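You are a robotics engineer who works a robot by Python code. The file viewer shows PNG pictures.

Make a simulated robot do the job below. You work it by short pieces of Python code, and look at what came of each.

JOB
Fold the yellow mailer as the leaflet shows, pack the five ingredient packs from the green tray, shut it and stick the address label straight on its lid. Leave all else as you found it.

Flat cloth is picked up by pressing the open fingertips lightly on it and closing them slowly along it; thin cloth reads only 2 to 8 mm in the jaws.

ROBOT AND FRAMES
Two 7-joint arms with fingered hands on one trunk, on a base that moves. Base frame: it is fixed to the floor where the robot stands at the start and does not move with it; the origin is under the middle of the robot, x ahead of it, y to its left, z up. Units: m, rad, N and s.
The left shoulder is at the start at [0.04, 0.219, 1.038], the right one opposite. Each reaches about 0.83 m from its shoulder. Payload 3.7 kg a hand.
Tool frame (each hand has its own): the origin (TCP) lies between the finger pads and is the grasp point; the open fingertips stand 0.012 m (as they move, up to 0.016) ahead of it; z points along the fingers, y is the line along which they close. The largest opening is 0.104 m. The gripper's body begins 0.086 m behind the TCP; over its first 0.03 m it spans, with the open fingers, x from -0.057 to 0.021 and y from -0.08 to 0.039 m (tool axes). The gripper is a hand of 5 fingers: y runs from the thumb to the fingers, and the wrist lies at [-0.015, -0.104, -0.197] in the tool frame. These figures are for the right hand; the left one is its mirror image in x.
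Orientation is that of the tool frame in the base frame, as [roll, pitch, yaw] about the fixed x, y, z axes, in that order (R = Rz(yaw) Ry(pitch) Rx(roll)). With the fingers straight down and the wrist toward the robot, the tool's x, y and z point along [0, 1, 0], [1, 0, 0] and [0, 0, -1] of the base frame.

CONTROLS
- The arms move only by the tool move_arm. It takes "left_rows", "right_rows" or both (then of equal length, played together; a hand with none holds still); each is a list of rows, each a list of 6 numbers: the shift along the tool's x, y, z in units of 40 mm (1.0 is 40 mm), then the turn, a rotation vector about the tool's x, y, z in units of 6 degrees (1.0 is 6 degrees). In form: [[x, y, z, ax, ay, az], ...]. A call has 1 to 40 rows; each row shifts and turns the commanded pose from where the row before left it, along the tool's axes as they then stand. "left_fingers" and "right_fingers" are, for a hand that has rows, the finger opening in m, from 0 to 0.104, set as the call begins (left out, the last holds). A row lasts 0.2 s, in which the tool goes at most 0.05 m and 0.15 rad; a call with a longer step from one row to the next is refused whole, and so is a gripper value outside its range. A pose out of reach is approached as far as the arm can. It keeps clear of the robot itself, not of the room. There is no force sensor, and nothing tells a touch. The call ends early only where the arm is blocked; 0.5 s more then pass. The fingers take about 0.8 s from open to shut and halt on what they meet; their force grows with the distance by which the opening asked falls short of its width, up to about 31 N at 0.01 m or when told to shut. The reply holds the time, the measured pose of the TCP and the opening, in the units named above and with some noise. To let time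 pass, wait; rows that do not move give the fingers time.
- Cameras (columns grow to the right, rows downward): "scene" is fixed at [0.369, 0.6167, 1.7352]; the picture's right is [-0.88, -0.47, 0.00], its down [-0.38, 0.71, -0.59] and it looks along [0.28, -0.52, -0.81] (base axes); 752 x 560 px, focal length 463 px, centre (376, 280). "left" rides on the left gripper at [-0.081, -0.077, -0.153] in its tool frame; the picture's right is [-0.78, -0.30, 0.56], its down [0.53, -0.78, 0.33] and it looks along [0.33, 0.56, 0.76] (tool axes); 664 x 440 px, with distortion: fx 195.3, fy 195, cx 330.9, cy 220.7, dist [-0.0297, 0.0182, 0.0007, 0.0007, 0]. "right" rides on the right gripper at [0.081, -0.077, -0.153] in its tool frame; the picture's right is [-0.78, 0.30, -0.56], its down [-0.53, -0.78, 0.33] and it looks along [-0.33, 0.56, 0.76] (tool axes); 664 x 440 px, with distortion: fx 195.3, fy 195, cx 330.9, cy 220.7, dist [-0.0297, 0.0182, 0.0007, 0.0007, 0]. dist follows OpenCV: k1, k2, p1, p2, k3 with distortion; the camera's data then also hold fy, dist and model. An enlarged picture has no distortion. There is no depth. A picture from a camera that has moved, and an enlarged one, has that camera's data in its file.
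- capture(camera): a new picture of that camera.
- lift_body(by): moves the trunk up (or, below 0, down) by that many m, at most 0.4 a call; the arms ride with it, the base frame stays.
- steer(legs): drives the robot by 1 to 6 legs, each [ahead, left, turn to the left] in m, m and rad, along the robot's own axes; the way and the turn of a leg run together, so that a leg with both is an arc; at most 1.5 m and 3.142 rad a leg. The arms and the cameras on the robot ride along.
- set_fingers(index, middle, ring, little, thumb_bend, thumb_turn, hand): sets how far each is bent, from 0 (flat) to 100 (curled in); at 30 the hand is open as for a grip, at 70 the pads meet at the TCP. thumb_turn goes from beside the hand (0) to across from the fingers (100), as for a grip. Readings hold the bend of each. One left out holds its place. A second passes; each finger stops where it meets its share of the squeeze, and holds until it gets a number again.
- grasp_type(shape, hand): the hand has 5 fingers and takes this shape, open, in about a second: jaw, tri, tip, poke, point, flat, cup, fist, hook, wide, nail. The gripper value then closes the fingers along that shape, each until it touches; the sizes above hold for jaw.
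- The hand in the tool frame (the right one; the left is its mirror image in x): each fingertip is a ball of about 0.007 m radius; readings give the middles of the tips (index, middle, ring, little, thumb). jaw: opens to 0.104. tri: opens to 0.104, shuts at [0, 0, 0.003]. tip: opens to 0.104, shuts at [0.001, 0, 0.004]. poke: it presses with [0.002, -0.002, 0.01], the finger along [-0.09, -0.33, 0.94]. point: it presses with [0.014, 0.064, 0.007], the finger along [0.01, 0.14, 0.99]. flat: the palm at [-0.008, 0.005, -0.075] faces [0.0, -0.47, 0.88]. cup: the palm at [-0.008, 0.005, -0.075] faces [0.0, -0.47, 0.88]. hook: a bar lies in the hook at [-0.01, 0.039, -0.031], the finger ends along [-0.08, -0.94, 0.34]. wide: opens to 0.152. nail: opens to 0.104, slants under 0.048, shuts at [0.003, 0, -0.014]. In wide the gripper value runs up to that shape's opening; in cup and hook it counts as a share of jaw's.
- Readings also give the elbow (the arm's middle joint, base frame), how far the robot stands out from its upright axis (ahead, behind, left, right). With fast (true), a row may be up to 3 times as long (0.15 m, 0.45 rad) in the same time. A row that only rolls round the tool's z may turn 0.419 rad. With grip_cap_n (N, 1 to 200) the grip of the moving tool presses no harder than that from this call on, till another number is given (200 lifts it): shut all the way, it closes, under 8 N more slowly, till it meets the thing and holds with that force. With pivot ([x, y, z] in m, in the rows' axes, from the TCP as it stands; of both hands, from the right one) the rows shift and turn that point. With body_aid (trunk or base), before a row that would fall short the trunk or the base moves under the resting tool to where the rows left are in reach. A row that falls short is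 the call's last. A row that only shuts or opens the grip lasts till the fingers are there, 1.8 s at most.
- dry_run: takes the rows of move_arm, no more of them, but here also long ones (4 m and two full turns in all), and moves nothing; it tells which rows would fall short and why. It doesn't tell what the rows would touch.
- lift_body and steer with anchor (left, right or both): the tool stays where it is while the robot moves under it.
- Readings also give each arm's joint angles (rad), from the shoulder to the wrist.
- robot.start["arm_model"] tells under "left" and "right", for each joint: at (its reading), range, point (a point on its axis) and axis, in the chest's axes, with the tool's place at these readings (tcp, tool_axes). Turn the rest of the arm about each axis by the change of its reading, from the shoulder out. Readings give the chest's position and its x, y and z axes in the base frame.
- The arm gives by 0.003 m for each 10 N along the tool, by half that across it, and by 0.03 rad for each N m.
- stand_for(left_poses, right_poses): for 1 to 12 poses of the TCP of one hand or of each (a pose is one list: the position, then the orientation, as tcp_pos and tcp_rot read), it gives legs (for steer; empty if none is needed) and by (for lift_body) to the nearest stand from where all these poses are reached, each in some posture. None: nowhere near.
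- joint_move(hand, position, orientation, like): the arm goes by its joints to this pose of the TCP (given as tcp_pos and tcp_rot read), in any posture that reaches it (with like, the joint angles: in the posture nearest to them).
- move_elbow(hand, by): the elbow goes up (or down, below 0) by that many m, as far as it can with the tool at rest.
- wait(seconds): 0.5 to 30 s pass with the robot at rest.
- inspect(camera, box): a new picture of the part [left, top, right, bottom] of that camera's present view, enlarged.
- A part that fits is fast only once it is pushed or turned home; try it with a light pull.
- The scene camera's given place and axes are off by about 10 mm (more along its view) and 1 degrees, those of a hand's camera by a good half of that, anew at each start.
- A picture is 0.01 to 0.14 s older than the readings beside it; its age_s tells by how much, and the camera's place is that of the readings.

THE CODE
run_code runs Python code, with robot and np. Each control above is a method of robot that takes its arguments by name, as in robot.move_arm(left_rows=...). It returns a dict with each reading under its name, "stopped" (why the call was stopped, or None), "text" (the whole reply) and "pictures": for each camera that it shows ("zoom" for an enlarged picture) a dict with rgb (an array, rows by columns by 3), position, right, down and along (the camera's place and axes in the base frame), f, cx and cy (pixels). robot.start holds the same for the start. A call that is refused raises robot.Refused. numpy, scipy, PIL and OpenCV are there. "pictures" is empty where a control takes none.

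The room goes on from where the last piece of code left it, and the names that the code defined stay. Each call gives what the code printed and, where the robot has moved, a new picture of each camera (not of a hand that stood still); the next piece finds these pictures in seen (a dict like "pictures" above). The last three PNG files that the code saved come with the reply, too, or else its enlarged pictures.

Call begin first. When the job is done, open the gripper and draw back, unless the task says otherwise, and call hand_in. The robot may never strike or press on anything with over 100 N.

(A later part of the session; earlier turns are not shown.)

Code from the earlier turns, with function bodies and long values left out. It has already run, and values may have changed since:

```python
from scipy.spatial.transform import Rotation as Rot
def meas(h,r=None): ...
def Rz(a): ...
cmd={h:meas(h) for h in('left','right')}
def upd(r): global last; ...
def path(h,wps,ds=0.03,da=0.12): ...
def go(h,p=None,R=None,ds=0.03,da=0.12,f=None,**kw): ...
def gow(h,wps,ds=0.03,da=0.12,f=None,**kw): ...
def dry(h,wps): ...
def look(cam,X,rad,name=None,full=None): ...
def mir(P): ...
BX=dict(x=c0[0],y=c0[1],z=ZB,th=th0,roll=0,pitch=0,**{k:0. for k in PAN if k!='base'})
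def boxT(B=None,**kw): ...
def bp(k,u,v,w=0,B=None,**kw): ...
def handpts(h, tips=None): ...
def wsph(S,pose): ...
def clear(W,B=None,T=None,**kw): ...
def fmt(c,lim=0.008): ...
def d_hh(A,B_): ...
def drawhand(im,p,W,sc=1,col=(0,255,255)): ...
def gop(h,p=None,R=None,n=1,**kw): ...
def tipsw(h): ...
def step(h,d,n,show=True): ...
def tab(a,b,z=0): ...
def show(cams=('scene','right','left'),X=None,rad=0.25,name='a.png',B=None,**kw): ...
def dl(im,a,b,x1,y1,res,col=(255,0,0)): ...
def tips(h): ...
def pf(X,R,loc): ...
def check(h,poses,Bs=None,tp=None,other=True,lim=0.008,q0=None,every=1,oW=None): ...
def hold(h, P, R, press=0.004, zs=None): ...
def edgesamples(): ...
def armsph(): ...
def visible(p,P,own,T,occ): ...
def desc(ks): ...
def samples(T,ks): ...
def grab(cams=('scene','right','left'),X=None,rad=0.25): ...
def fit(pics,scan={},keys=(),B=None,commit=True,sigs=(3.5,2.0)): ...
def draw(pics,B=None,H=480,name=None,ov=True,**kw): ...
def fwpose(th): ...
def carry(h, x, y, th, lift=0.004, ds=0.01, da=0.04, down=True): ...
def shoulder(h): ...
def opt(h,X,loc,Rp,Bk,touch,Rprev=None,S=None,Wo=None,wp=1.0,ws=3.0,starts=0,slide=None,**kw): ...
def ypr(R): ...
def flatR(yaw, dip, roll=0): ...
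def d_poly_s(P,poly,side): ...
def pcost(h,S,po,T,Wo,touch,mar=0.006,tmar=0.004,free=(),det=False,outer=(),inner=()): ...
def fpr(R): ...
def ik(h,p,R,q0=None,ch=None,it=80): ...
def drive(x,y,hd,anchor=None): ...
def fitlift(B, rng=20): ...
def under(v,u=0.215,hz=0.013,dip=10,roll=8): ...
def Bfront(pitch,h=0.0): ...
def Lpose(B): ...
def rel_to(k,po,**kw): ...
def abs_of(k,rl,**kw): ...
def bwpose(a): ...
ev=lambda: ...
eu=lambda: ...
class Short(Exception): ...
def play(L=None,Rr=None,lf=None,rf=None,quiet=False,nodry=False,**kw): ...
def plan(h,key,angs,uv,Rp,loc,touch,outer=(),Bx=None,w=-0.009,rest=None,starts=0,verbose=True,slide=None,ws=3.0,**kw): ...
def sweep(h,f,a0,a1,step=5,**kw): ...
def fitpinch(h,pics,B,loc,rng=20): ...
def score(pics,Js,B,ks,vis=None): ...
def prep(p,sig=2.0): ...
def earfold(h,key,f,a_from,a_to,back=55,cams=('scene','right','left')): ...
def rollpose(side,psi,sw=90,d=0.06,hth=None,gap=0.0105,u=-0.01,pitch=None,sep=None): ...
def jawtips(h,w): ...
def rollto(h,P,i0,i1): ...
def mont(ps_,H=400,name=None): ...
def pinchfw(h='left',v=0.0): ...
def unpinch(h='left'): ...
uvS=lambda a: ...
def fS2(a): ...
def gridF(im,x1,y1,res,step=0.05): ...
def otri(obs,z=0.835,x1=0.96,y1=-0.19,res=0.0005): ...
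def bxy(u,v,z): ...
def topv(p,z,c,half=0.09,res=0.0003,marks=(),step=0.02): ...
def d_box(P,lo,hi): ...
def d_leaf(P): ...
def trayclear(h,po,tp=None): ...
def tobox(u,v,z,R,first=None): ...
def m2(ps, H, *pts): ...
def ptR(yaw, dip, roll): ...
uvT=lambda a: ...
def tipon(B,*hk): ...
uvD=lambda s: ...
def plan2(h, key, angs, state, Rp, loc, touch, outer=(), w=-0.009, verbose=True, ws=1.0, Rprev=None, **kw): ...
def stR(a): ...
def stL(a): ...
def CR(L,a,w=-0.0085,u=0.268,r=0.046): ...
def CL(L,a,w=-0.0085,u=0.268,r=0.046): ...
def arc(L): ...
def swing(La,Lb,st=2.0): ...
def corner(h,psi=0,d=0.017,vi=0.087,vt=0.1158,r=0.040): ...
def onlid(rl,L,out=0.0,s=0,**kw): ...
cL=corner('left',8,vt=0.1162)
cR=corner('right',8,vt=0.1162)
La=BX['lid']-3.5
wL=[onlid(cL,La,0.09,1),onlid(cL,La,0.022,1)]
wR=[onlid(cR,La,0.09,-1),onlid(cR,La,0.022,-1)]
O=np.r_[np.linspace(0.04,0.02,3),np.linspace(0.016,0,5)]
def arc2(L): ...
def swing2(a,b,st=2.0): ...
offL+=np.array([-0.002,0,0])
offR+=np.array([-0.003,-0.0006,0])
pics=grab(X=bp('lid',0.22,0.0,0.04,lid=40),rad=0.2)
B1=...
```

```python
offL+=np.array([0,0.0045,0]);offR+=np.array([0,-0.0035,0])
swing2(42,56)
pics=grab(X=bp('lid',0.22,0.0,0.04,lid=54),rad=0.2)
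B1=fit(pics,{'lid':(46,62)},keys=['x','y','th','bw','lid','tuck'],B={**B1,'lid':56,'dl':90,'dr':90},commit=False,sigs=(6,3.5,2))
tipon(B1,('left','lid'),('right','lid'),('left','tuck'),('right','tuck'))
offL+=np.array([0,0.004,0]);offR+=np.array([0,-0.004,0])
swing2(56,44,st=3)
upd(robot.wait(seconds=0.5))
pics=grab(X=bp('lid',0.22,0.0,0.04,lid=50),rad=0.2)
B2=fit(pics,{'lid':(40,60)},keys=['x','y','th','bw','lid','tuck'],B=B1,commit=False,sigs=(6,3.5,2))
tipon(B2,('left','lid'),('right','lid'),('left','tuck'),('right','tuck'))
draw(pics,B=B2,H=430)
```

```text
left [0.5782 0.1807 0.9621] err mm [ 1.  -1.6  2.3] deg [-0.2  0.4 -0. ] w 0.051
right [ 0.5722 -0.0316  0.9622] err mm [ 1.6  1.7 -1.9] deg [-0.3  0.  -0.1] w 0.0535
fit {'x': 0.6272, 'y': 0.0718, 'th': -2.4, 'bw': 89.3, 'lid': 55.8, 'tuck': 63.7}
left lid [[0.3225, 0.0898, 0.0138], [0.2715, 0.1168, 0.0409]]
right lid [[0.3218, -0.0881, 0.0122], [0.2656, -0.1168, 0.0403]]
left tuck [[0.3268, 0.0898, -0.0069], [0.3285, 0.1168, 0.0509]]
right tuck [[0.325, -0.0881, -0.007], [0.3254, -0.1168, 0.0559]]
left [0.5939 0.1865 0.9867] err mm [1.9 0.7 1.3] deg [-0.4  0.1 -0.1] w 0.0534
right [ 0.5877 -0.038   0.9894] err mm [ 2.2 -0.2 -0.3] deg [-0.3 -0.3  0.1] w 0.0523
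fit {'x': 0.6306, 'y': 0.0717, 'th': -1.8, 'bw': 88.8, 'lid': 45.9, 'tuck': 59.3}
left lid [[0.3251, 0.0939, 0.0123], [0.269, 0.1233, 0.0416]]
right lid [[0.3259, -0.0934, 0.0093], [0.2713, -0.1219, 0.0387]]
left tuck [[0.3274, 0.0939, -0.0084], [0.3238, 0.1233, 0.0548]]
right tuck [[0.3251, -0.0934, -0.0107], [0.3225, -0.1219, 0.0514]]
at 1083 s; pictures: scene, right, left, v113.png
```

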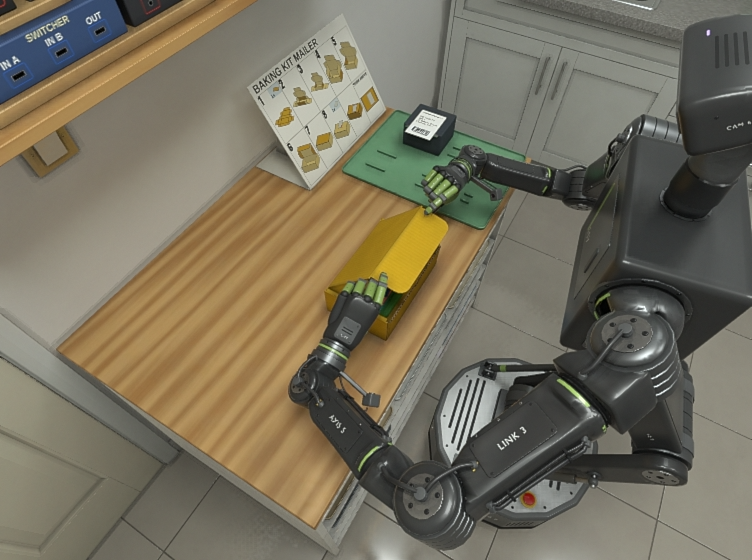

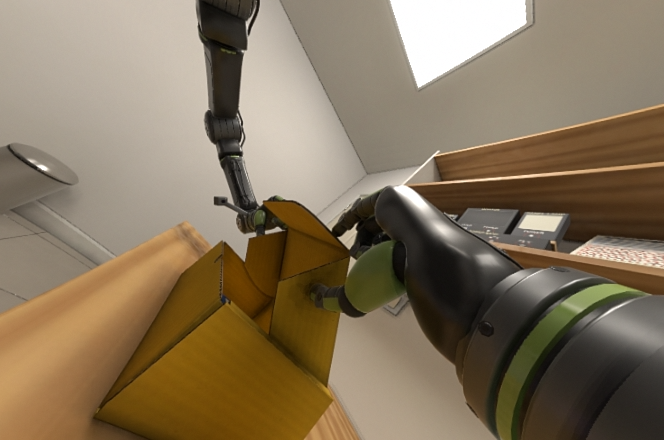

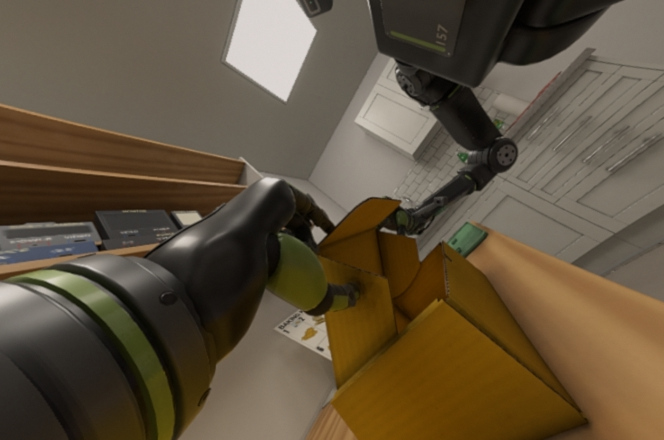

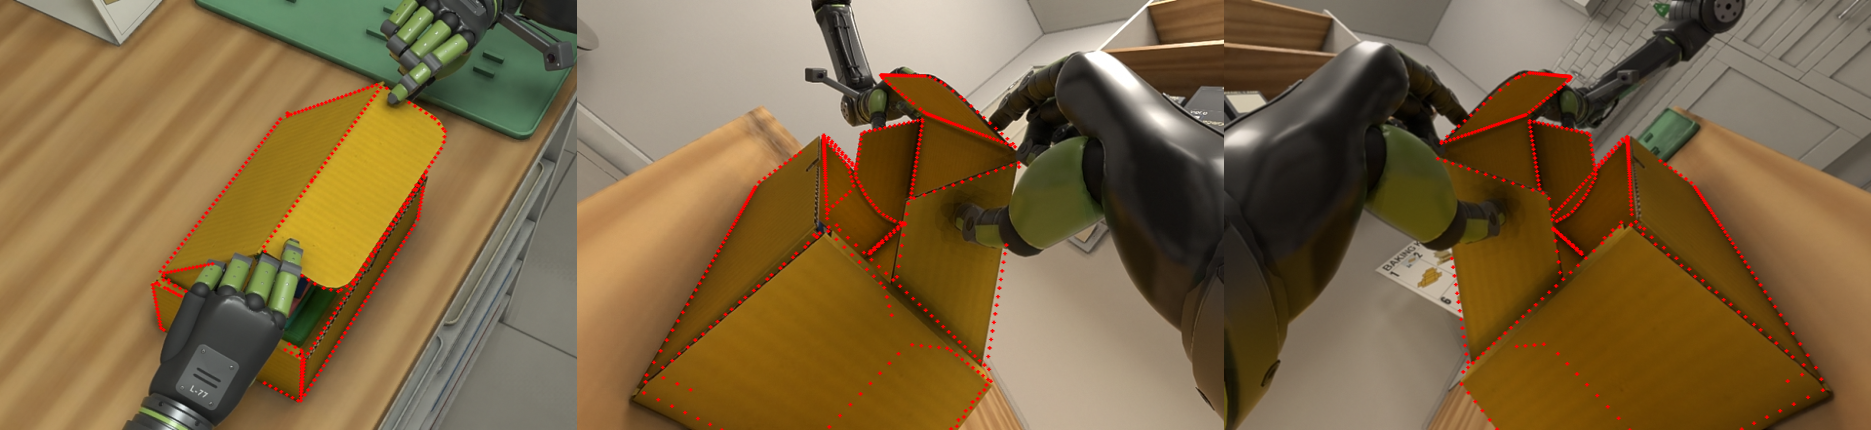

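```python
def lidfit(B,lo,hi,show=False,keys=('x','y','th','bw','lid','tuck'),cams=('scene','right','left')):
    global pics
    pics=grab(cams,X=bp('lid',0.22,0.0,0.04,B=B),rad=0.2)
    B=fit(pics,{'lid':(lo,hi)},keys=list(keys),B=B,commit=False,sigs=(6,3.5,2))
    if show: draw(pics,B=B,H=430)
    return B
swing2(44,35,st=3);upd(robot.wait(seconds=0.5))
B2=lidfit({**B2,'lid':42},33,50);tipon(B2,('left','tuck'),('right','tuck'))
swing2(35,56,st=3);upd(robot.wait(seconds=20))
B3=lidfit({**B2,'lid':56,'tuck':63},50,60)
swing2(56,35,st=3);upd(robot.wait(seconds=0.5))
B3=lidfit({**B2,'lid':46},33,58,True);tipon(B3,('left','tuck'),('right','tuck'))
```

```text
left [0.608  0.1817 1.0025] err mm [ 1.5 -3.6  0.2] deg [ 0.1  0.1 -0.1] w 0.0536
right [ 0.6033 -0.0395  1.0052] err mm [ 3.4 -1.2 -1.4] deg [ 0.  -0.1  0.3] w 0.0531
fit {'x': 0.6307, 'y': 0.0713, 'th': -1.9, 'bw': 89.2, 'lid': 42.7, 'tuck': 58.6}
left tuck [[0.3117, 0.0925, -0.016], [0.3139, 0.1216, 0.0464]]
right tuck [[0.3088, -0.0941, -0.0187], [0.3123, -0.1228, 0.0444]]
left [0.5774 0.1838 0.9613] err mm [ 0.2 -2.5  1.5] deg [-0.   0.1  0. ] w 0.0543
right [ 0.5724 -0.0371  0.961 ] err mm [ 1.8  0.2 -3.1] deg [-0.2 -0.1 -0.1] w 0.0546
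fit {'x': 0.6316, 'y': 0.0715, 'th': -1.8, 'bw': 89.8, 'lid': 55.3, 'tuck': 62.5}
left [0.6084 0.1838 1.0027] err mm [ 1.9 -1.5  0.4] deg [-0.3 -0.  -0.4] w 0.0535
right [ 0.6017 -0.0362  1.0045] err mm [ 1.8  2.1 -2.1] deg [-0.1  0.  -0.2] w 0.0534
fit {'x': 0.6305, 'y': 0.0712, 'th': -1.9, 'bw': 88.7, 'lid': 52.5, 'tuck': 57.1}
left tuck [[0.2878, 0.0947, -0.0283], [0.2984, 0.1237, 0.0333]]
right tuck [[0.287, -0.0909, -0.0302], [0.2986, -0.1195, 0.0318]]
at 1109 s; pictures: scene, right, left, v114.png
```

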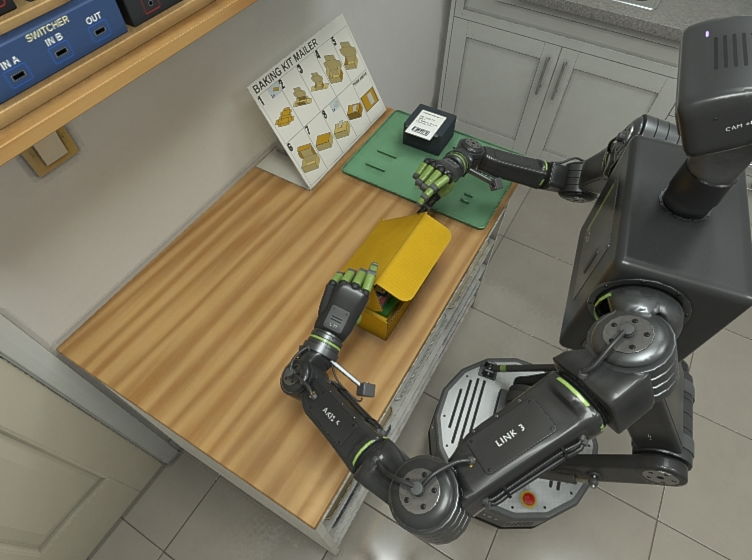

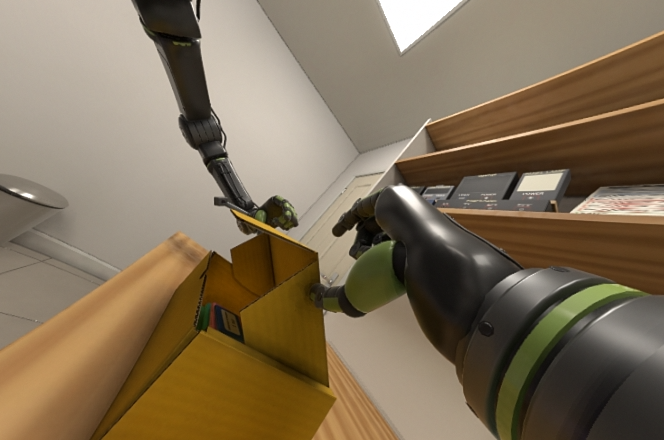

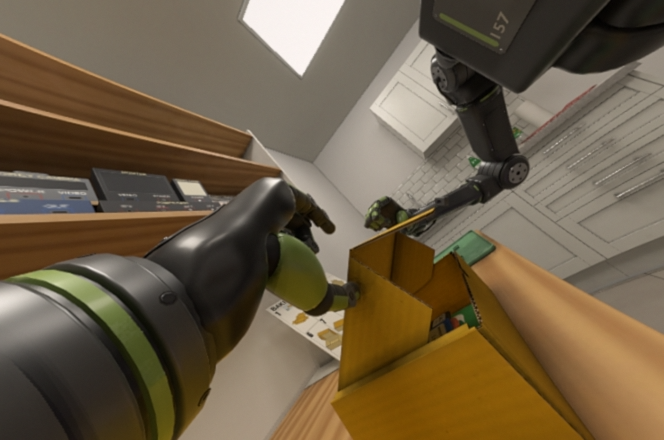

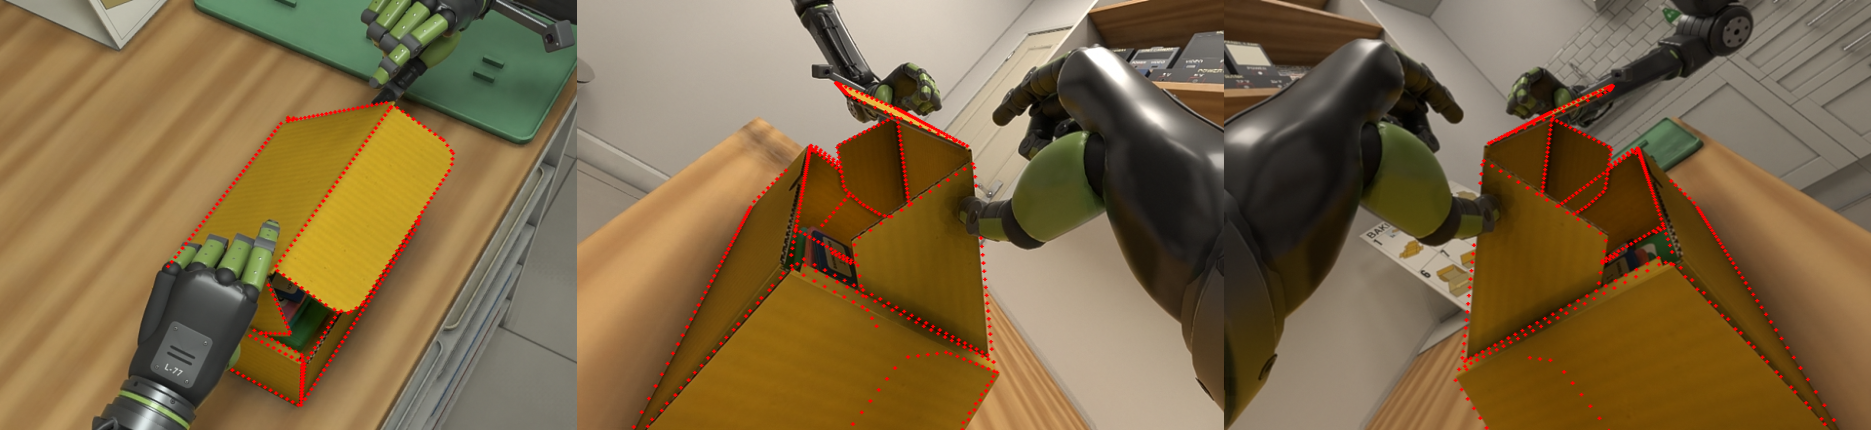

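```python
BX.update(B3);BX.update(dl=89.5,dr=89.5)
pl,Rl=cmd['left'];pr,Rr0=cmd['right']
play(L=path('left',[(pl+0.11*ev(),Rl)]),Rr=path('right',[(pr-0.11*ev(),Rr0)]))
upd(robot.grasp_type(shape='point',hand='left'));upd(robot.grasp_type(shape='jaw',hand='right'))
go('right',f=0.054);upd(robot.wait(seconds=0.5))
print(tips('right'),tips('left'));locL=tips('left')[0].copy()
Xk=bp('bw',0.0765+0.058,0.01,-0.0085)
for Rp in (ptR(-90,70,0),ptR(-85,60,15),ptR(-80,80,0)):
    poK,c=opt('left',Xk,locL,Rp,BX,(['bw'],[0]),outer=('bw',),mar=0.004)
    print(fpr(Rz(-BX['th'])@poK[1]),c);check('left',[poK],other=False,lim=0.02)
def Cgrip(L,T,d=0.045,gap=0.0,v=-0.003,psi=0):
    tp=tips('right');ti=tp[[0,1]][np.argmax(tp[[0,1],2])].copy();tt=tp[4];ti[0]=tt[0];D=np.linalg.norm(ti-tt)
    Rl_,tl_=boxT(lid=L,tuck=T)['lid'];Th=(bp('tuck',0.308+d,v,-0.009,lid=L,tuck=T)-tl_)@Rl_
    wI=-0.0085-gap;I=np.array([Th[0]-np.sqrt(D*D-(Th[2]-wI)**2),v,wI])
    def frame(y,z):
        y=y/np.linalg.norm(y);z=z-y*(z@y);z/=np.linalg.norm(z);return np.c_[np.cross(y,z),y,z]
    R=frame(I-Th,np.array([-1,0,1.]))@Rot.from_rotvec([0,np.radians(psi),0]).as_matrix()@frame(ti-tt,np.array([0,0,1.])).T
    return (Rl_@(Th-R@tt)+tl_,Rl_@R)
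seq=[(53,57),(53,80),(53,95),(53,107),(60,107),(67,106)]
for psi in (0,-15,15):
    print(psi);check('right',[Cgrip(*s,psi=psi) for s in seq],Bs=[{'lid':s[0],'tuck':s[1]} for s in seq],oW=wsph(handpts('left'),poK),lim=0.015)
```

```text
left [0.6136 0.2946 1.0054] err mm [ 3.5 -0.6  3.1] deg [-0.1 -0.2 -0.1] w 0.0535
right [ 0.5964 -0.1488  1.0058] err mm [ 0.1 -0.6 -0.8] deg [ 0.  -0.1 -0.2] w 0.0534
right [ 0.597  -0.1479  1.0065] err mm [ 0.7  0.3 -0.1] deg [-0.1 -0.1 -0.3] w 0.0541
[[ 0.0056  0.0341  0.0038]
 [-0.0119  0.0344  0.0042]
 [-0.0283  0.0342 -0.0006]
 [-0.0415  0.037  -0.0126]
 [-0.0002 -0.0356  0.0032]] [[-0.0136  0.0631  0.0004]
 [ 0.0097 -0.0071 -0.0578]
 [ 0.025  -0.0102 -0.063 ]
 [ 0.0367 -0.0096 -0.0673]
 [-0.0177  0.0306 -0.027 ]]
[-68.  77. -18.] {'bw': 18.9, 'lid': 0.8}
0 {} [0.698 0.13  0.915] ik 0.2 m 0.23 bw:-0.5(0) lid:3.2(10) 
[-48.  82.  -2.] {'bw': 16.1, 'reach': 0.5}
0 {} [0.694 0.124 0.92 ] ik 0.2 m 0.09 bw:-0.5(0) lid:3.6(10) 
[-77.  72. -28.] {'bw': 15.9, 'lid': 0.7}
0 {} [0.698 0.133 0.91 ] ik 0.2 m 0.30 bw:-0.5(0) lid:3.2(4) 
0
0 {'lid': 53.0, 'tuck': 57.0} [0.581 0.07  0.994] ik 0.3 m 0.23 lid:-0.5(1) tuck:-1.0(4) ('hh', (np.float64(21.6), 10, 22))
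1 {'lid': 53.0, 'tuck': 80.0} [0.585 0.07  0.983] ik 0.1 m 0.29 lid:-0.5(1) tuck:-1.0(4) 
2 {'lid': 53.0, 'tuck': 95.0} [0.592 0.07  0.976] ik 0.0 m 0.32 lid:-0.5(1) tuck:-1.0(4) 
3 {'lid': 53.0, 'tuck': 107.0} [0.6   0.069 0.97 ] ik 0.0 m 0.35 lid:-0.5(1) tuck:-1.0(4) 
4 {'lid': 60.0, 'tuck': 107.0} [0.593 0.07  0.956] ik 0.0 m 0.24 lid:-0.5(1) tuck:-1.0(4) 
5 {'lid': 67.0, 'tuck': 106.0} [0.586 0.07  0.942] ik 0.0 m 0.12 fw:9.8(4) lid:-0.5(1) tuck:-1.0(4) 
-15
0 {'lid': 53.0, 'tuck': 57.0} [0.581 0.071 0.994] ik 0.3 m 0.24 lid:-1.6(0) tuck:-1.0(4) ('hh', (np.float64(18.3), 11, 22))
1 {'lid': 53.0, 'tuck': 80.0} [0.586 0.071 0.983] ik 0.0 m 0.31 lid:-1.5(0) tuck:-1.0(4) 
2 {'lid': 53.0, 'tuck': 95.0} [0.592 0.071 0.976] ik 0.0 m 0.33 lid:-1.4(0) tuck:-1.0(4) 
3 {'lid': 53.0, 'tuck': 107.0} [0.6  0.07 0.97] ik 0.0 m 0.33 lid:-1.4(0) tuck:-1.0(4) 
4 {'lid': 60.0, 'tuck': 107.0} [0.593 0.071 0.956] ik 0.0 m 0.25 lid:-1.4(0) tuck:-1.0(4) 
5 {'lid': 67.0, 'tuck': 106.0} [0.586 0.071 0.942] ik 0.0 m 0.14 fw:9.8(4) lid:-1.4(0) tuck:-1.0(4) 
15
0 {'lid': 53.0, 'tuck': 57.0} [0.581 0.069 0.994] ik 0.2 m 0.21 lid:-2.9(1) tuck:-1.0(4) 
1 {'lid': 53.0, 'tuck': 80.0} [0.585 0.069 0.983] ik 0.0 m 0.25 lid:-2.6(1) tuck:-1.0(4) 
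2 {'lid': 53.0, 'tuck': 95.0} [0.592 0.069 0.976] ik 0.0 m 0.26 lid:-2.4(1) tuck:-1.0(4) 
3 {'lid': 53.0, 'tuck': 107.0} [0.6   0.068 0.97 ] ik 0.0 m 0.28 lid:-2.4(1) tuck:-1.0(4) 
4 {'lid': 60.0, 'tuck': 107.0} [0.592 0.069 0.956] ik 0.0 m 0.24 lid:-2.4(1) tuck:-1.0(4) 
5 {'lid': 67.0, 'tuck': 106.0} [0.586 0.069 0.942] ik 0.1 m 0.16 fw:9.8(4) lid:-2.4(1) tuck:-1.0(4)
at 1115 s; pictures: scene, right, left
```

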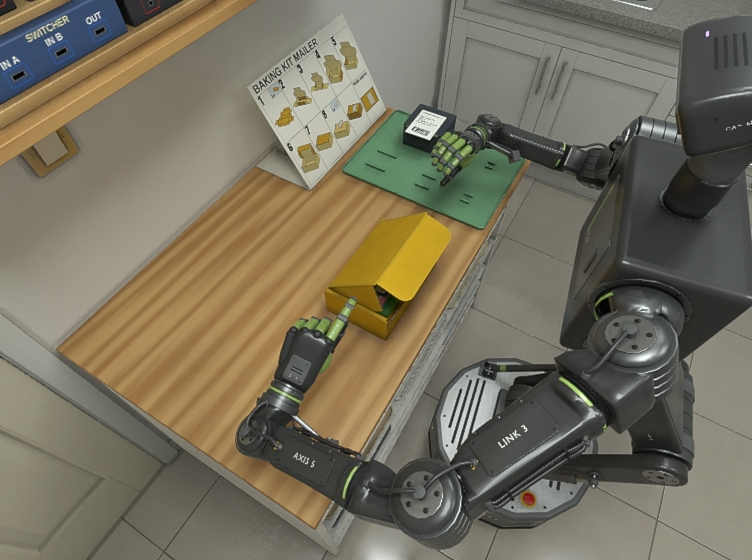

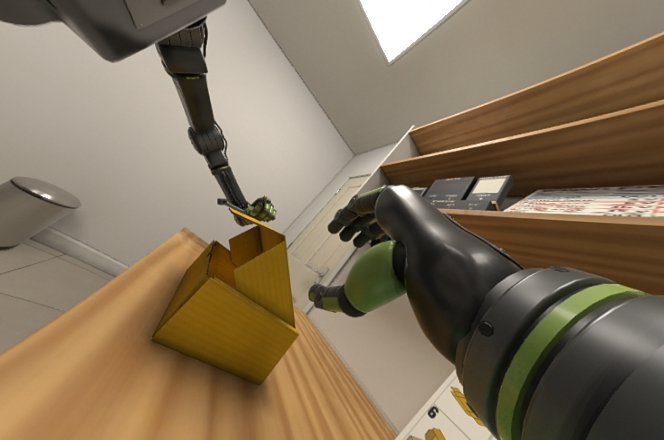

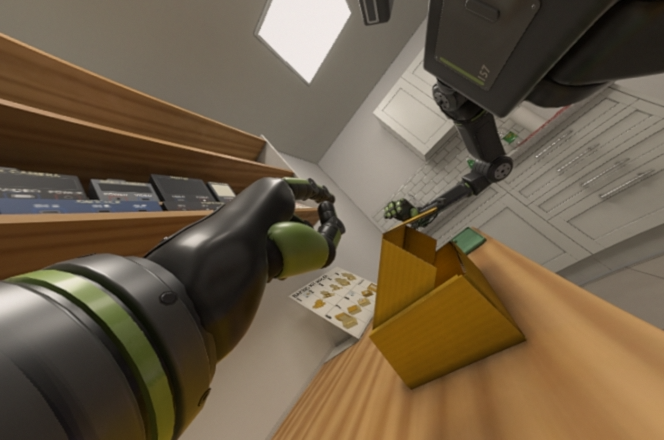

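```python
go('left',np.array([0.56,0.44,1.06]),ptR(-70,50,0))
drive(0.177,0.012,-14)
print(meas('left')[0],meas('right')[0],shoulder('left'),shoulder('right'))
Xk=bp('bw',0.0765+0.056,0.02,-0.0085)
for Rp in (ptR(-100,50,0),ptR(-95,60,10),ptR(-100,40,-20)):
    poK,c=opt('left',Xk,locL,Rp,BX,(['bw'],[0,10]),outer=('bw',),mar=0.005)
    print(fpr(Rz(-BX['th'])@poK[1]),c);check('left',[poK],other=False,lim=0.02)
    check('right',[Cgrip(*s,v=0.012,psi=-5) for s in seq[::5]],Bs=[{'lid':s[0],'tuck':s[1]} for s in seq[::5]],oW=wsph(handpts('left'),poK),lim=0.0)
```

```text
left [0.5611 0.4399 1.0595] err mm [ 1.1 -0.1 -0.5] deg [-0.4 -0.1  0.2] w 0.0962
robot [0.1726, 0.0092, -0.242]
[0.6876 0.2732 1.0594] [ 0.5125 -0.2875  1.0051] [0.266  0.2153 1.1874] [ 0.1606 -0.2098  1.1879]
[-107.   36.   -2.] {'lid': 1.5}
0 {} [0.749 0.144 0.87 ] ik 0.0 m 0.69 bw:-0.5(0) lid:3.9(10) 
0 {'lid': 53.0, 'tuck': 57.0} [0.581 0.085 0.994] ik 0.3 m 0.20 lid:-0.8(0) tuck:-1.0(4) 
1 {'lid': 67.0, 'tuck': 106.0} [0.587 0.085 0.942] ik 0.0 m 0.14 lid:-0.8(0) tuck:-1.0(4) 
[-107.   37.   -2.] {'lid': 1.6}
0 {} [0.75  0.144 0.871] ik 0.0 m 0.69 bw:-0.5(0) lid:3.9(10) 
0 {'lid': 53.0, 'tuck': 57.0} [0.581 0.085 0.994] ik 0.3 m 0.20 lid:-0.8(0) tuck:-1.0(4) 
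1 {'lid': 67.0, 'tuck': 106.0} [0.587 0.085 0.942] ik 0.0 m 0.14 lid:-0.8(0) tuck:-1.0(4) 
[-106.   36.   -5.] {'bw': 1.3, 'lid': 0.8}
0 {} [0.746 0.145 0.87 ] ik 0.0 m 0.70 bw:-0.5(0) lid:4.3(10) dl:19.2(14) 
0 {'lid': 53.0, 'tuck': 57.0} [0.581 0.085 0.994] ik 0.3 m 0.20 lid:-0.8(0) tuck:-1.0(4) 
1 {'lid': 67.0, 'tuck': 106.0} [0.587 0.085 0.942] ik 0.0 m 0.14 lid:-0.8(0) tuck:-1.0(4)
at 1119 s; pictures: scene, right, left
```

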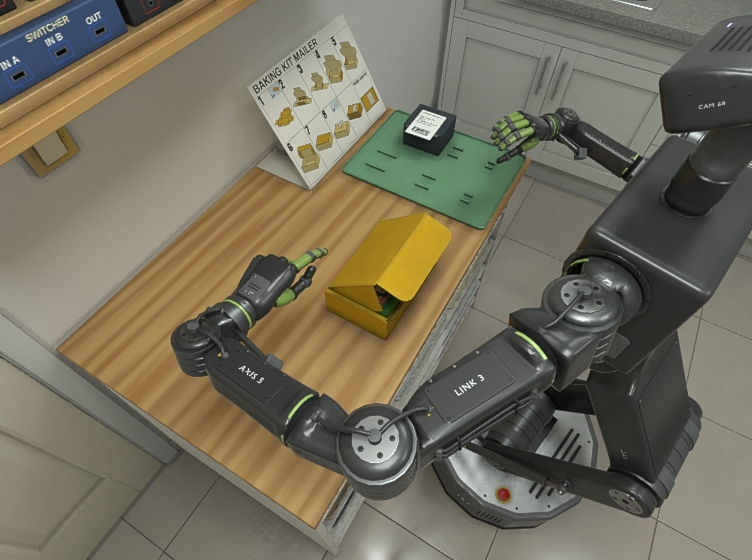

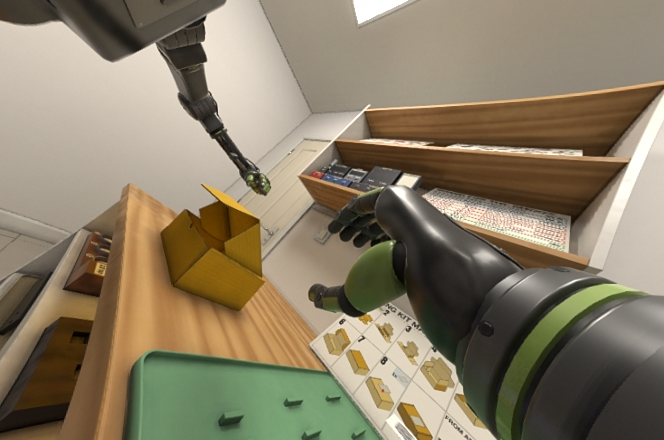

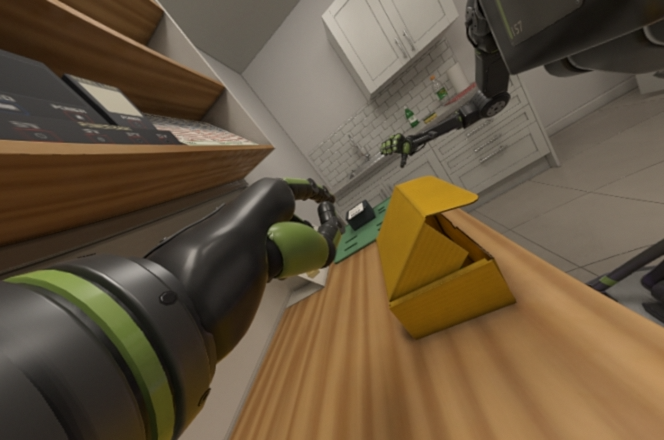

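```python
RK=poK[1]
wL=[(poK[0]+[0.03,0.08,0.10],RK),(poK[0]+[0.02,0.0,0.02],RK),(poK[0]+[0.012,0,0],RK)]
check('left',path('left',wL),every=3,lim=0.012)
CG=lambda L,T,**k:Cgrip(L,T,v=0.015,psi=-3,**k)
g0=CG(52.5,57);back=lambda po,s:(po[0]-s*po[1][:,2],po[1])
wR=[(np.array([0.56,-0.12,1.05]),g0[1]),back(g0,0.06),back(g0,0.02)]
check('right',path('right',wR),every=3,lim=0.012,oW=wsph(handpts('left'),poK))
print(dry('left',wL+[poK]).split('\n')[0]);print(dry('right',wR+[CG(*s) for s in seq]).split('\n')[0])
gow('left',wL);gow('right',wR)
B1=lidfit(dict(BX),46,58,True,keys=('x','y','th','bw','lid','tuck','fw'))
```

```text
0 {} [0.702 0.265 1.044] ik 0.0 m 0.50  
3 {} [0.747 0.241 1.   ] ik 0.0 m 0.42  
6 {} [0.774 0.205 0.95 ] ik 0.0 m 0.44  
9 {} [0.766 0.145 0.89 ] ik 0.0 m 0.60  
10 {} [0.758 0.145 0.87 ] ik 0.0 m 0.64 bw:11.5(0) 
0 {} [ 0.516 -0.276  1.008] ik 0.1 m 0.58  
3 {} [ 0.526 -0.24   1.018] ik 0.0 m 0.31  
6 {} [ 0.536 -0.204  1.028] ik 0.0 m 0.08  
9 {} [ 0.546 -0.168  1.037] ik 0.0 m 0.04  
12 {} [ 0.557 -0.132  1.047] ik 0.1 m 0.24  
15 {} [ 0.566 -0.067  1.051] ik 0.0 m 0.43  
18 {} [0.575 0.012 1.053] ik 0.0 m 0.45  
21 {} [0.584 0.091 1.055] ik 0.0 m 0.20  
23 {} [0.583 0.089 1.015] ik 0.0 m 0.19  
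every row is in reach
every row is in reach
left [0.7593 0.1441 0.8719] err mm [ 0.9 -1.1  2.2] deg [ 0.  0. -0.] w 0.0962
right [0.5835 0.0875 1.0169] err mm [ 0.8 -1.7  2.1] deg [ 0.  -0.1  0.1] w 0.0542
fit {'x': 0.6306, 'y': 0.0719, 'th': -2.1, 'bw': 89.8, 'lid': 50.8, 'tuck': 58.5, 'fw': 91.8}
at 1128 s; pictures: scene, right, left, v115.png
```

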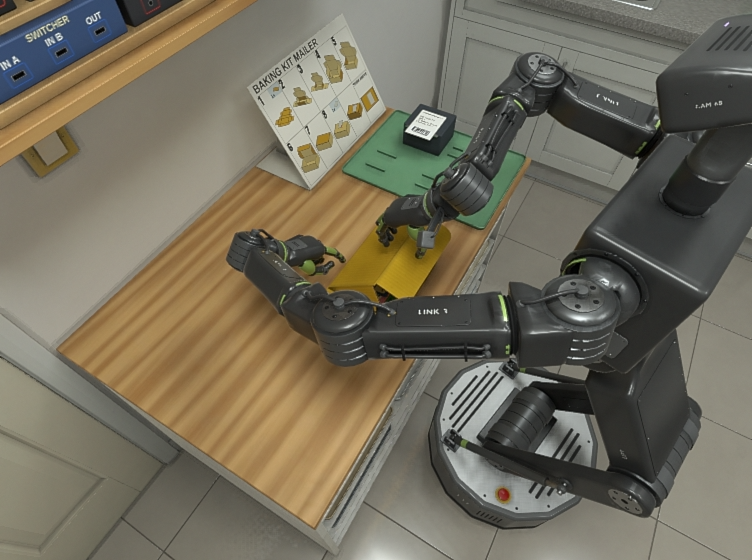

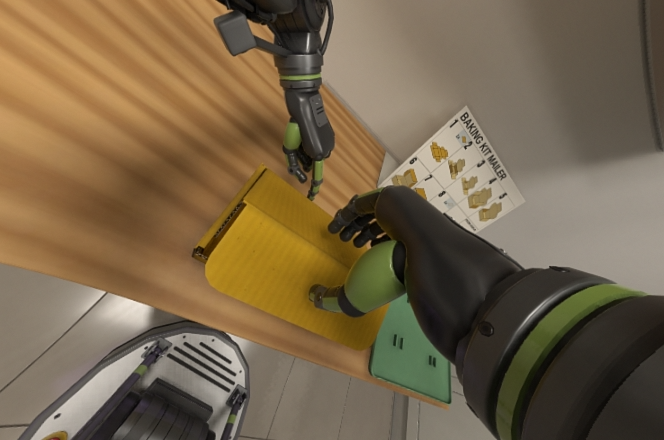

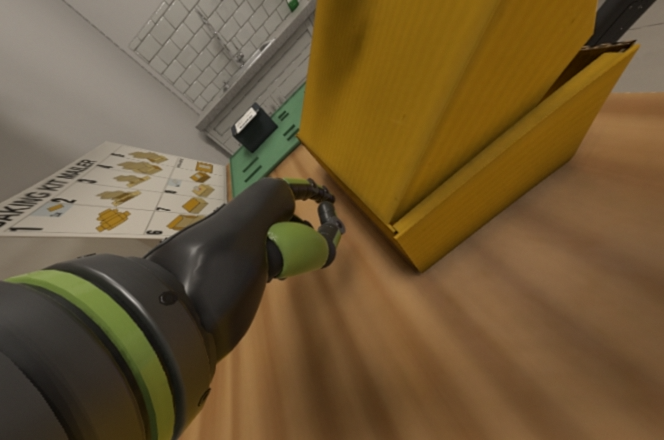

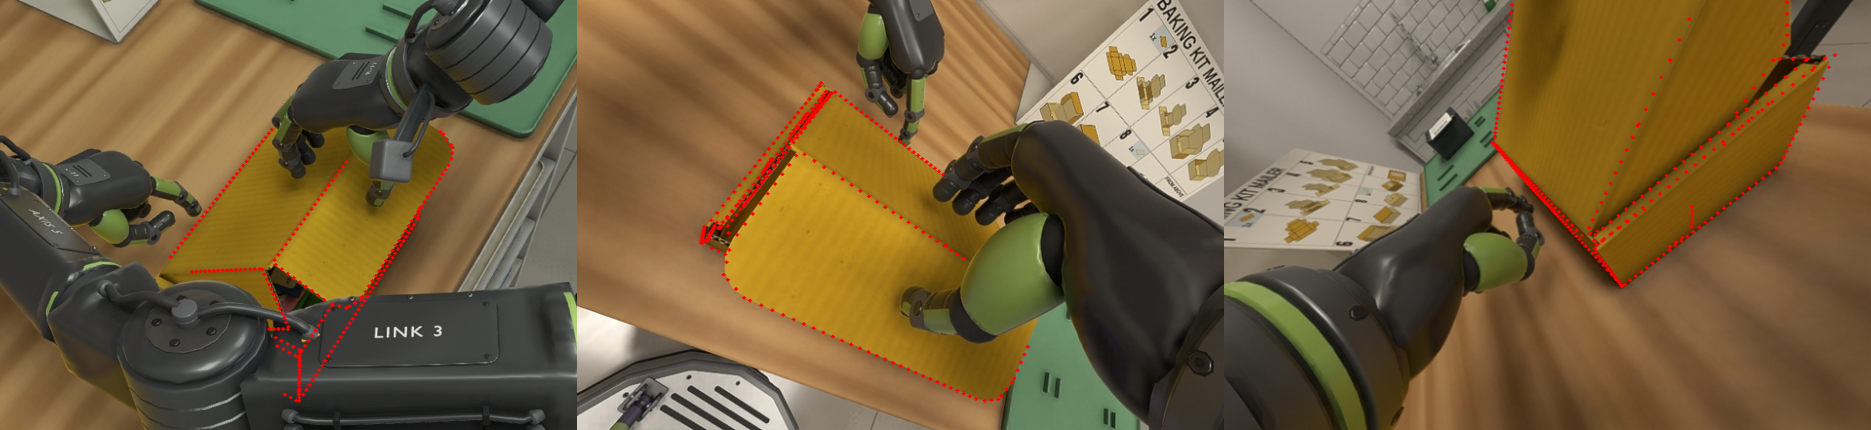

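```python
BX.update({k:B1[k] for k in('x','y','th','bw')});BX['bw']=89.5
Xk=bp('bw',0.0765+0.056,0.02,-0.009)
gop('left',*pf(Xk+0.003*eu(),RK,locL));go('left',cmd['left'][0]-0.003*eu())
gop('right',*back(CG(52,57),0.012))
go('right',*CG(52,57),ds=0.006,quiet=True)
Ts=np.linspace(57,107,14)[1:]
play(Rr=[CG(52+1.5*(T-57)/50,T) for T in Ts])
pics=grab(X=bp('lid',0.28,0.0,0.04,lid=53),rad=0.17)
B1=fit(pics,{'tuck':(90,115)},keys=['x','y','th','lid','tuck'],B={**BX,'lid':53.5,'tuck':106},commit=False,sigs=(6,3.5,2))
tipon(B1,('right','lid'),('right','tuck'),('left','bw'))
draw(pics,B=B1,H=430)
Rb_,tb_=boxT(B1)['base'];print('tip',((bp('tuck',0.3835,0,-0.0015,B=B1)-tb_)@Rb_).round(4),'wall',((bp('fw',-0.158,0,0.0015,B=B1)-tb_)@Rb_).round(4))
```

```text
left [0.7494 0.1464 0.8677] err mm [ 0.   0.9 -2.2] deg [ 0.1  0.1 -0. ] w 0.0962
left [0.7468 0.1465 0.8686] err mm [ 0.4  0.9 -1.3] deg [0.1 0.  0. ] w 0.0962
right [0.5818 0.0902 1.0052] err mm [ 0.7  0.5 -1.1] deg [ 0.2 -0.  -0.3] w 0.0542
right [0.5952 0.0881 0.9673] err mm [-2.8 -0.3 -0.2] deg [-0.1  0.3 -0.4] w 0.0544
fit {'x': 0.6358, 'y': 0.0718, 'th': -1.6, 'lid': 56.2, 'tuck': 95.4}
right lid [[0.2651, 0.0201, -0.0084], [0.3119, 0.0155, 0.0433]]
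right tuck [[0.3036, 0.0201, 0.0435], [0.3508, 0.0155, -0.0079]]
left bw [[0.1288, 0.0202, -0.0072], [0.1527, 0.0549, -0.0113]]
tip [-0.0849 -0.      0.1005] wall [-0.0769  0.      0.0815]
at 1135 s; pictures: scene, right, left, v116.png
```

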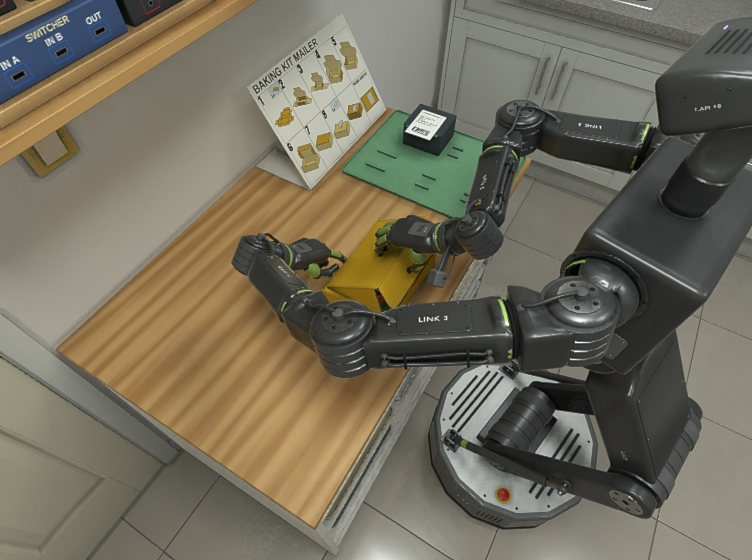

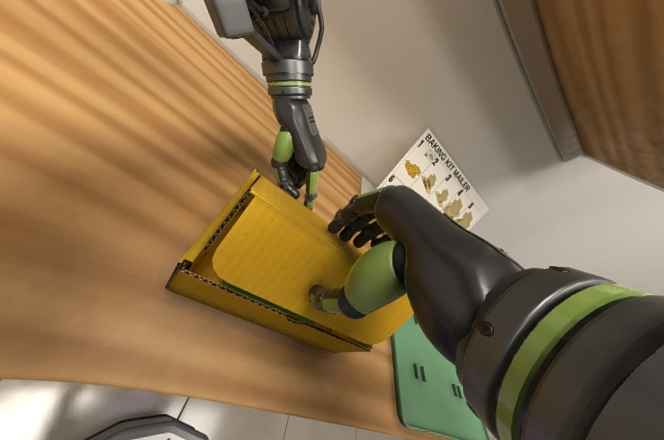

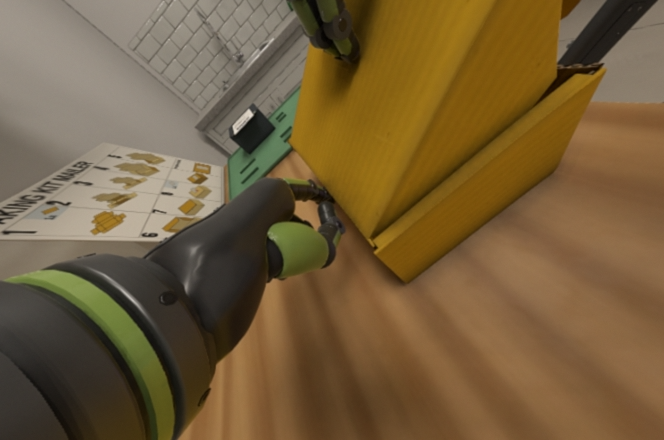

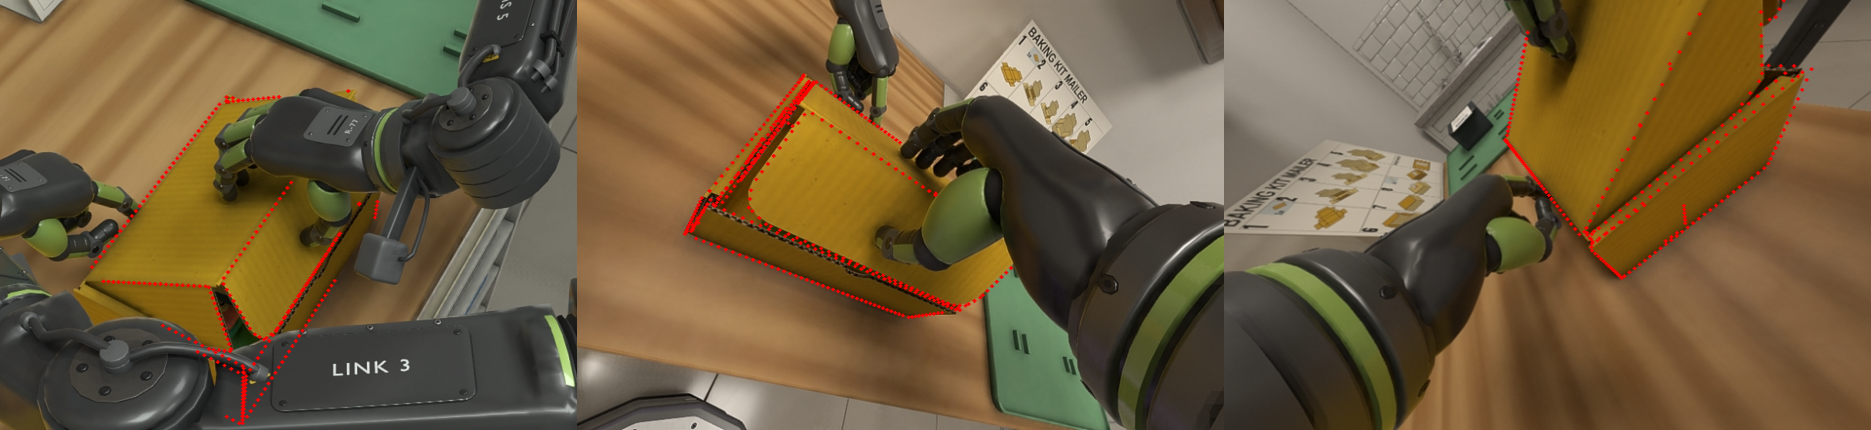

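```python
BX.update(x=B1['x']+0.0025,y=B1['y'],th=B1['th'])
play(Rr=[CG(56,T) for T in (98,102,105,108)])
pics=grab(X=bp('lid',0.28,0.0,0.04,lid=56),rad=0.17)
B1=fit(pics,{'tuck':(95,115)},keys=['x','y','th','lid','tuck'],B={**B1,'tuck':106},commit=False,sigs=(5,3,2))
tipon(B1,('right','lid'),('right','tuck'),('left','bw'))
draw(pics,B=B1,H=430)
def tipgap(B):
    Rb_,tb_=boxT(B)['base'];print('tip',((bp('tuck',0.3835,0,-0.0015,B=B)-tb_)@Rb_).round(4),'wall',((bp('fw',-0.158,0,0.0015,B=B)-tb_)@Rb_).round(4))
tipgap(B1)
mont([look('right',bp('fw',-0.158,0.06,0,B=B1),0.05),look('scene',bp('fw',-0.158,0.0,0,B=B1),0.1)],500)
```

```text
right [0.6024 0.088  0.9612] err mm [-1.2  0.  -1. ] deg [ 0.   0.1 -0.5] w 0.0535
fit {'x': 0.6336, 'y': 0.0725, 'th': -1.9, 'lid': 56.3, 'tuck': 110.3}
right lid [[0.255, 0.0197, -0.0098], [0.2988, 0.0156, 0.0428]]
right tuck [[0.3171, 0.0197, 0.0531], [0.3513, 0.0156, -0.0062]]
left bw [[0.13, 0.0204, -0.0076], [0.1524, 0.055, -0.0136]]
tip [-0.0669 -0.      0.0927] wall [-0.0769  0.      0.0815]
at 1137 s; pictures: scene, right, left, v117.png, v118.png
```

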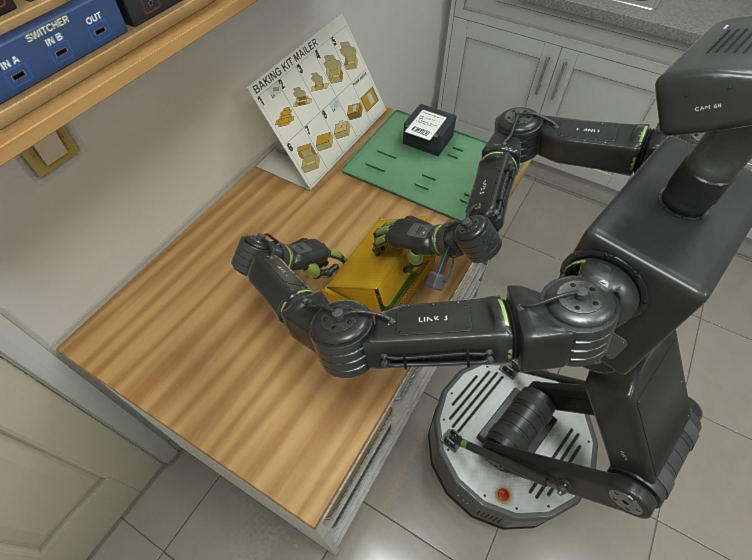

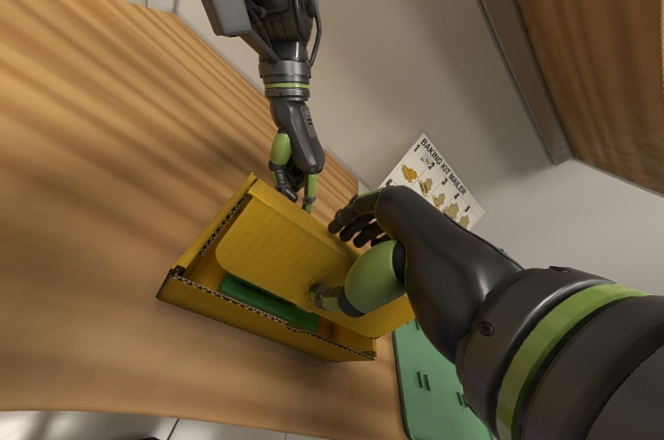

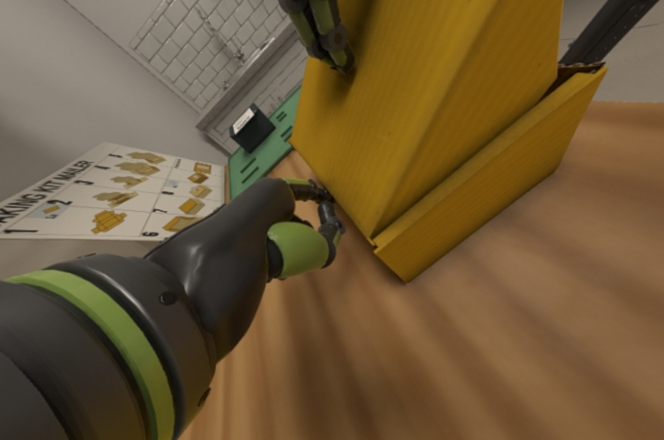

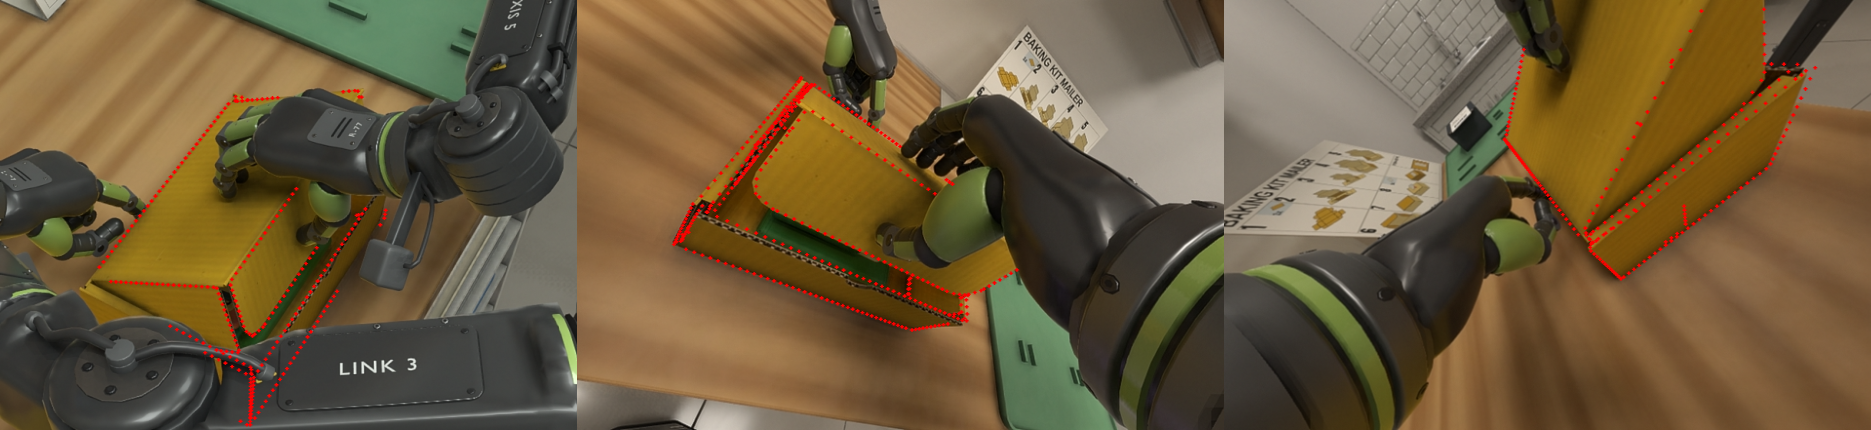

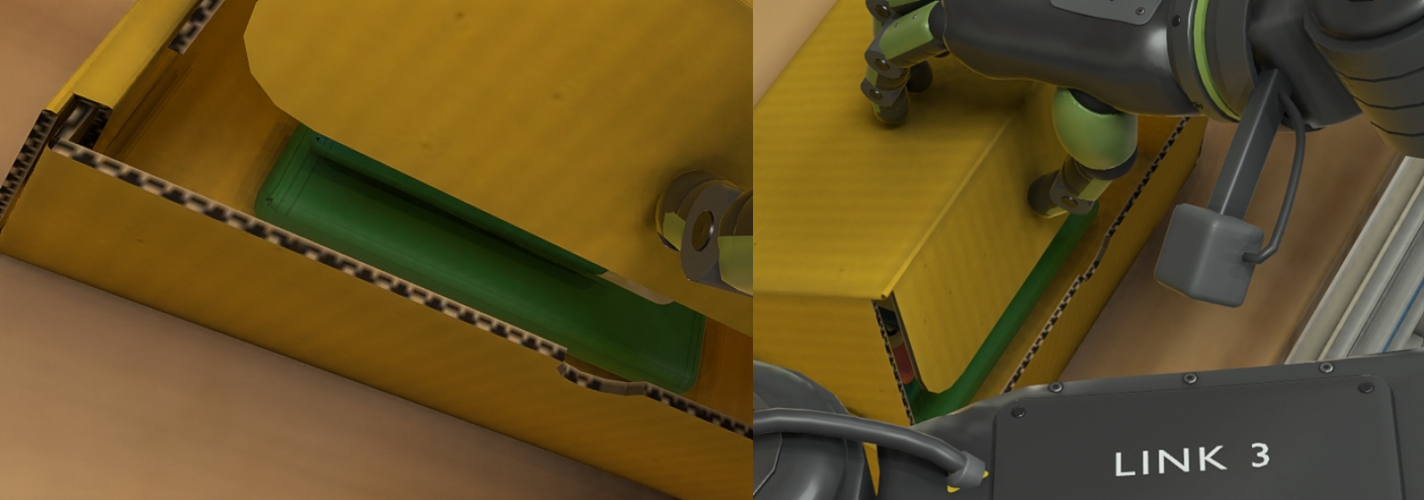

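```python
play(Rr=[CG(L,T) for L,T in ((58,107),(60,106),(62,105.5),(64,105),(66,104),(67.5,103))])
pics=grab(X=bp('lid',0.28,0.0,0.04,lid=66),rad=0.17)
B1=fit(pics,keys=['lid','tuck'],B={**B1,'tuck':104,'lid':67},commit=False,sigs=(5,3,2));tipgap(B1)
if B1['lid']>64:
    play(Rr=[CG(L,T) for L,T in ((67.5,98),(68,92),(68.5,85),(69,78),(70,70),(71,62),(72,55))])
pics=grab(X=bp('lid',0.28,0.0,0.04,lid=70),rad=0.17)
B1=fit(pics,keys=['x','y','th','lid','tuck','fw'],B={**B1,'tuck':97,'lid':72},commit=False,sigs=(5,3,2));tipgap(B1)
draw(pics,B=B1,H=430,ov=False)
```

```text
right [0.5891 0.0872 0.9404] err mm [0.3 0.  0.2] deg [-0.1 -0.2 -0.5] w 0.0535
fit {'lid': 65.9, 'tuck': 108.1}
tip [-0.0697  0.      0.0689] wall [-0.0769  0.      0.0815]
right [0.5644 0.0902 0.9457] err mm [ 1.   0.5 -0.2] deg [-0.2 -0.3 -0.6] w 0.0538
fit {'x': 0.6239, 'y': 0.0739, 'th': -2.2, 'lid': 68.7, 'tuck': 104.4, 'fw': 88.1}
tip [-0.0738  0.      0.0622] wall [-0.0776  0.      0.0815]
at 1140 s; pictures: scene, right, v119.png
```

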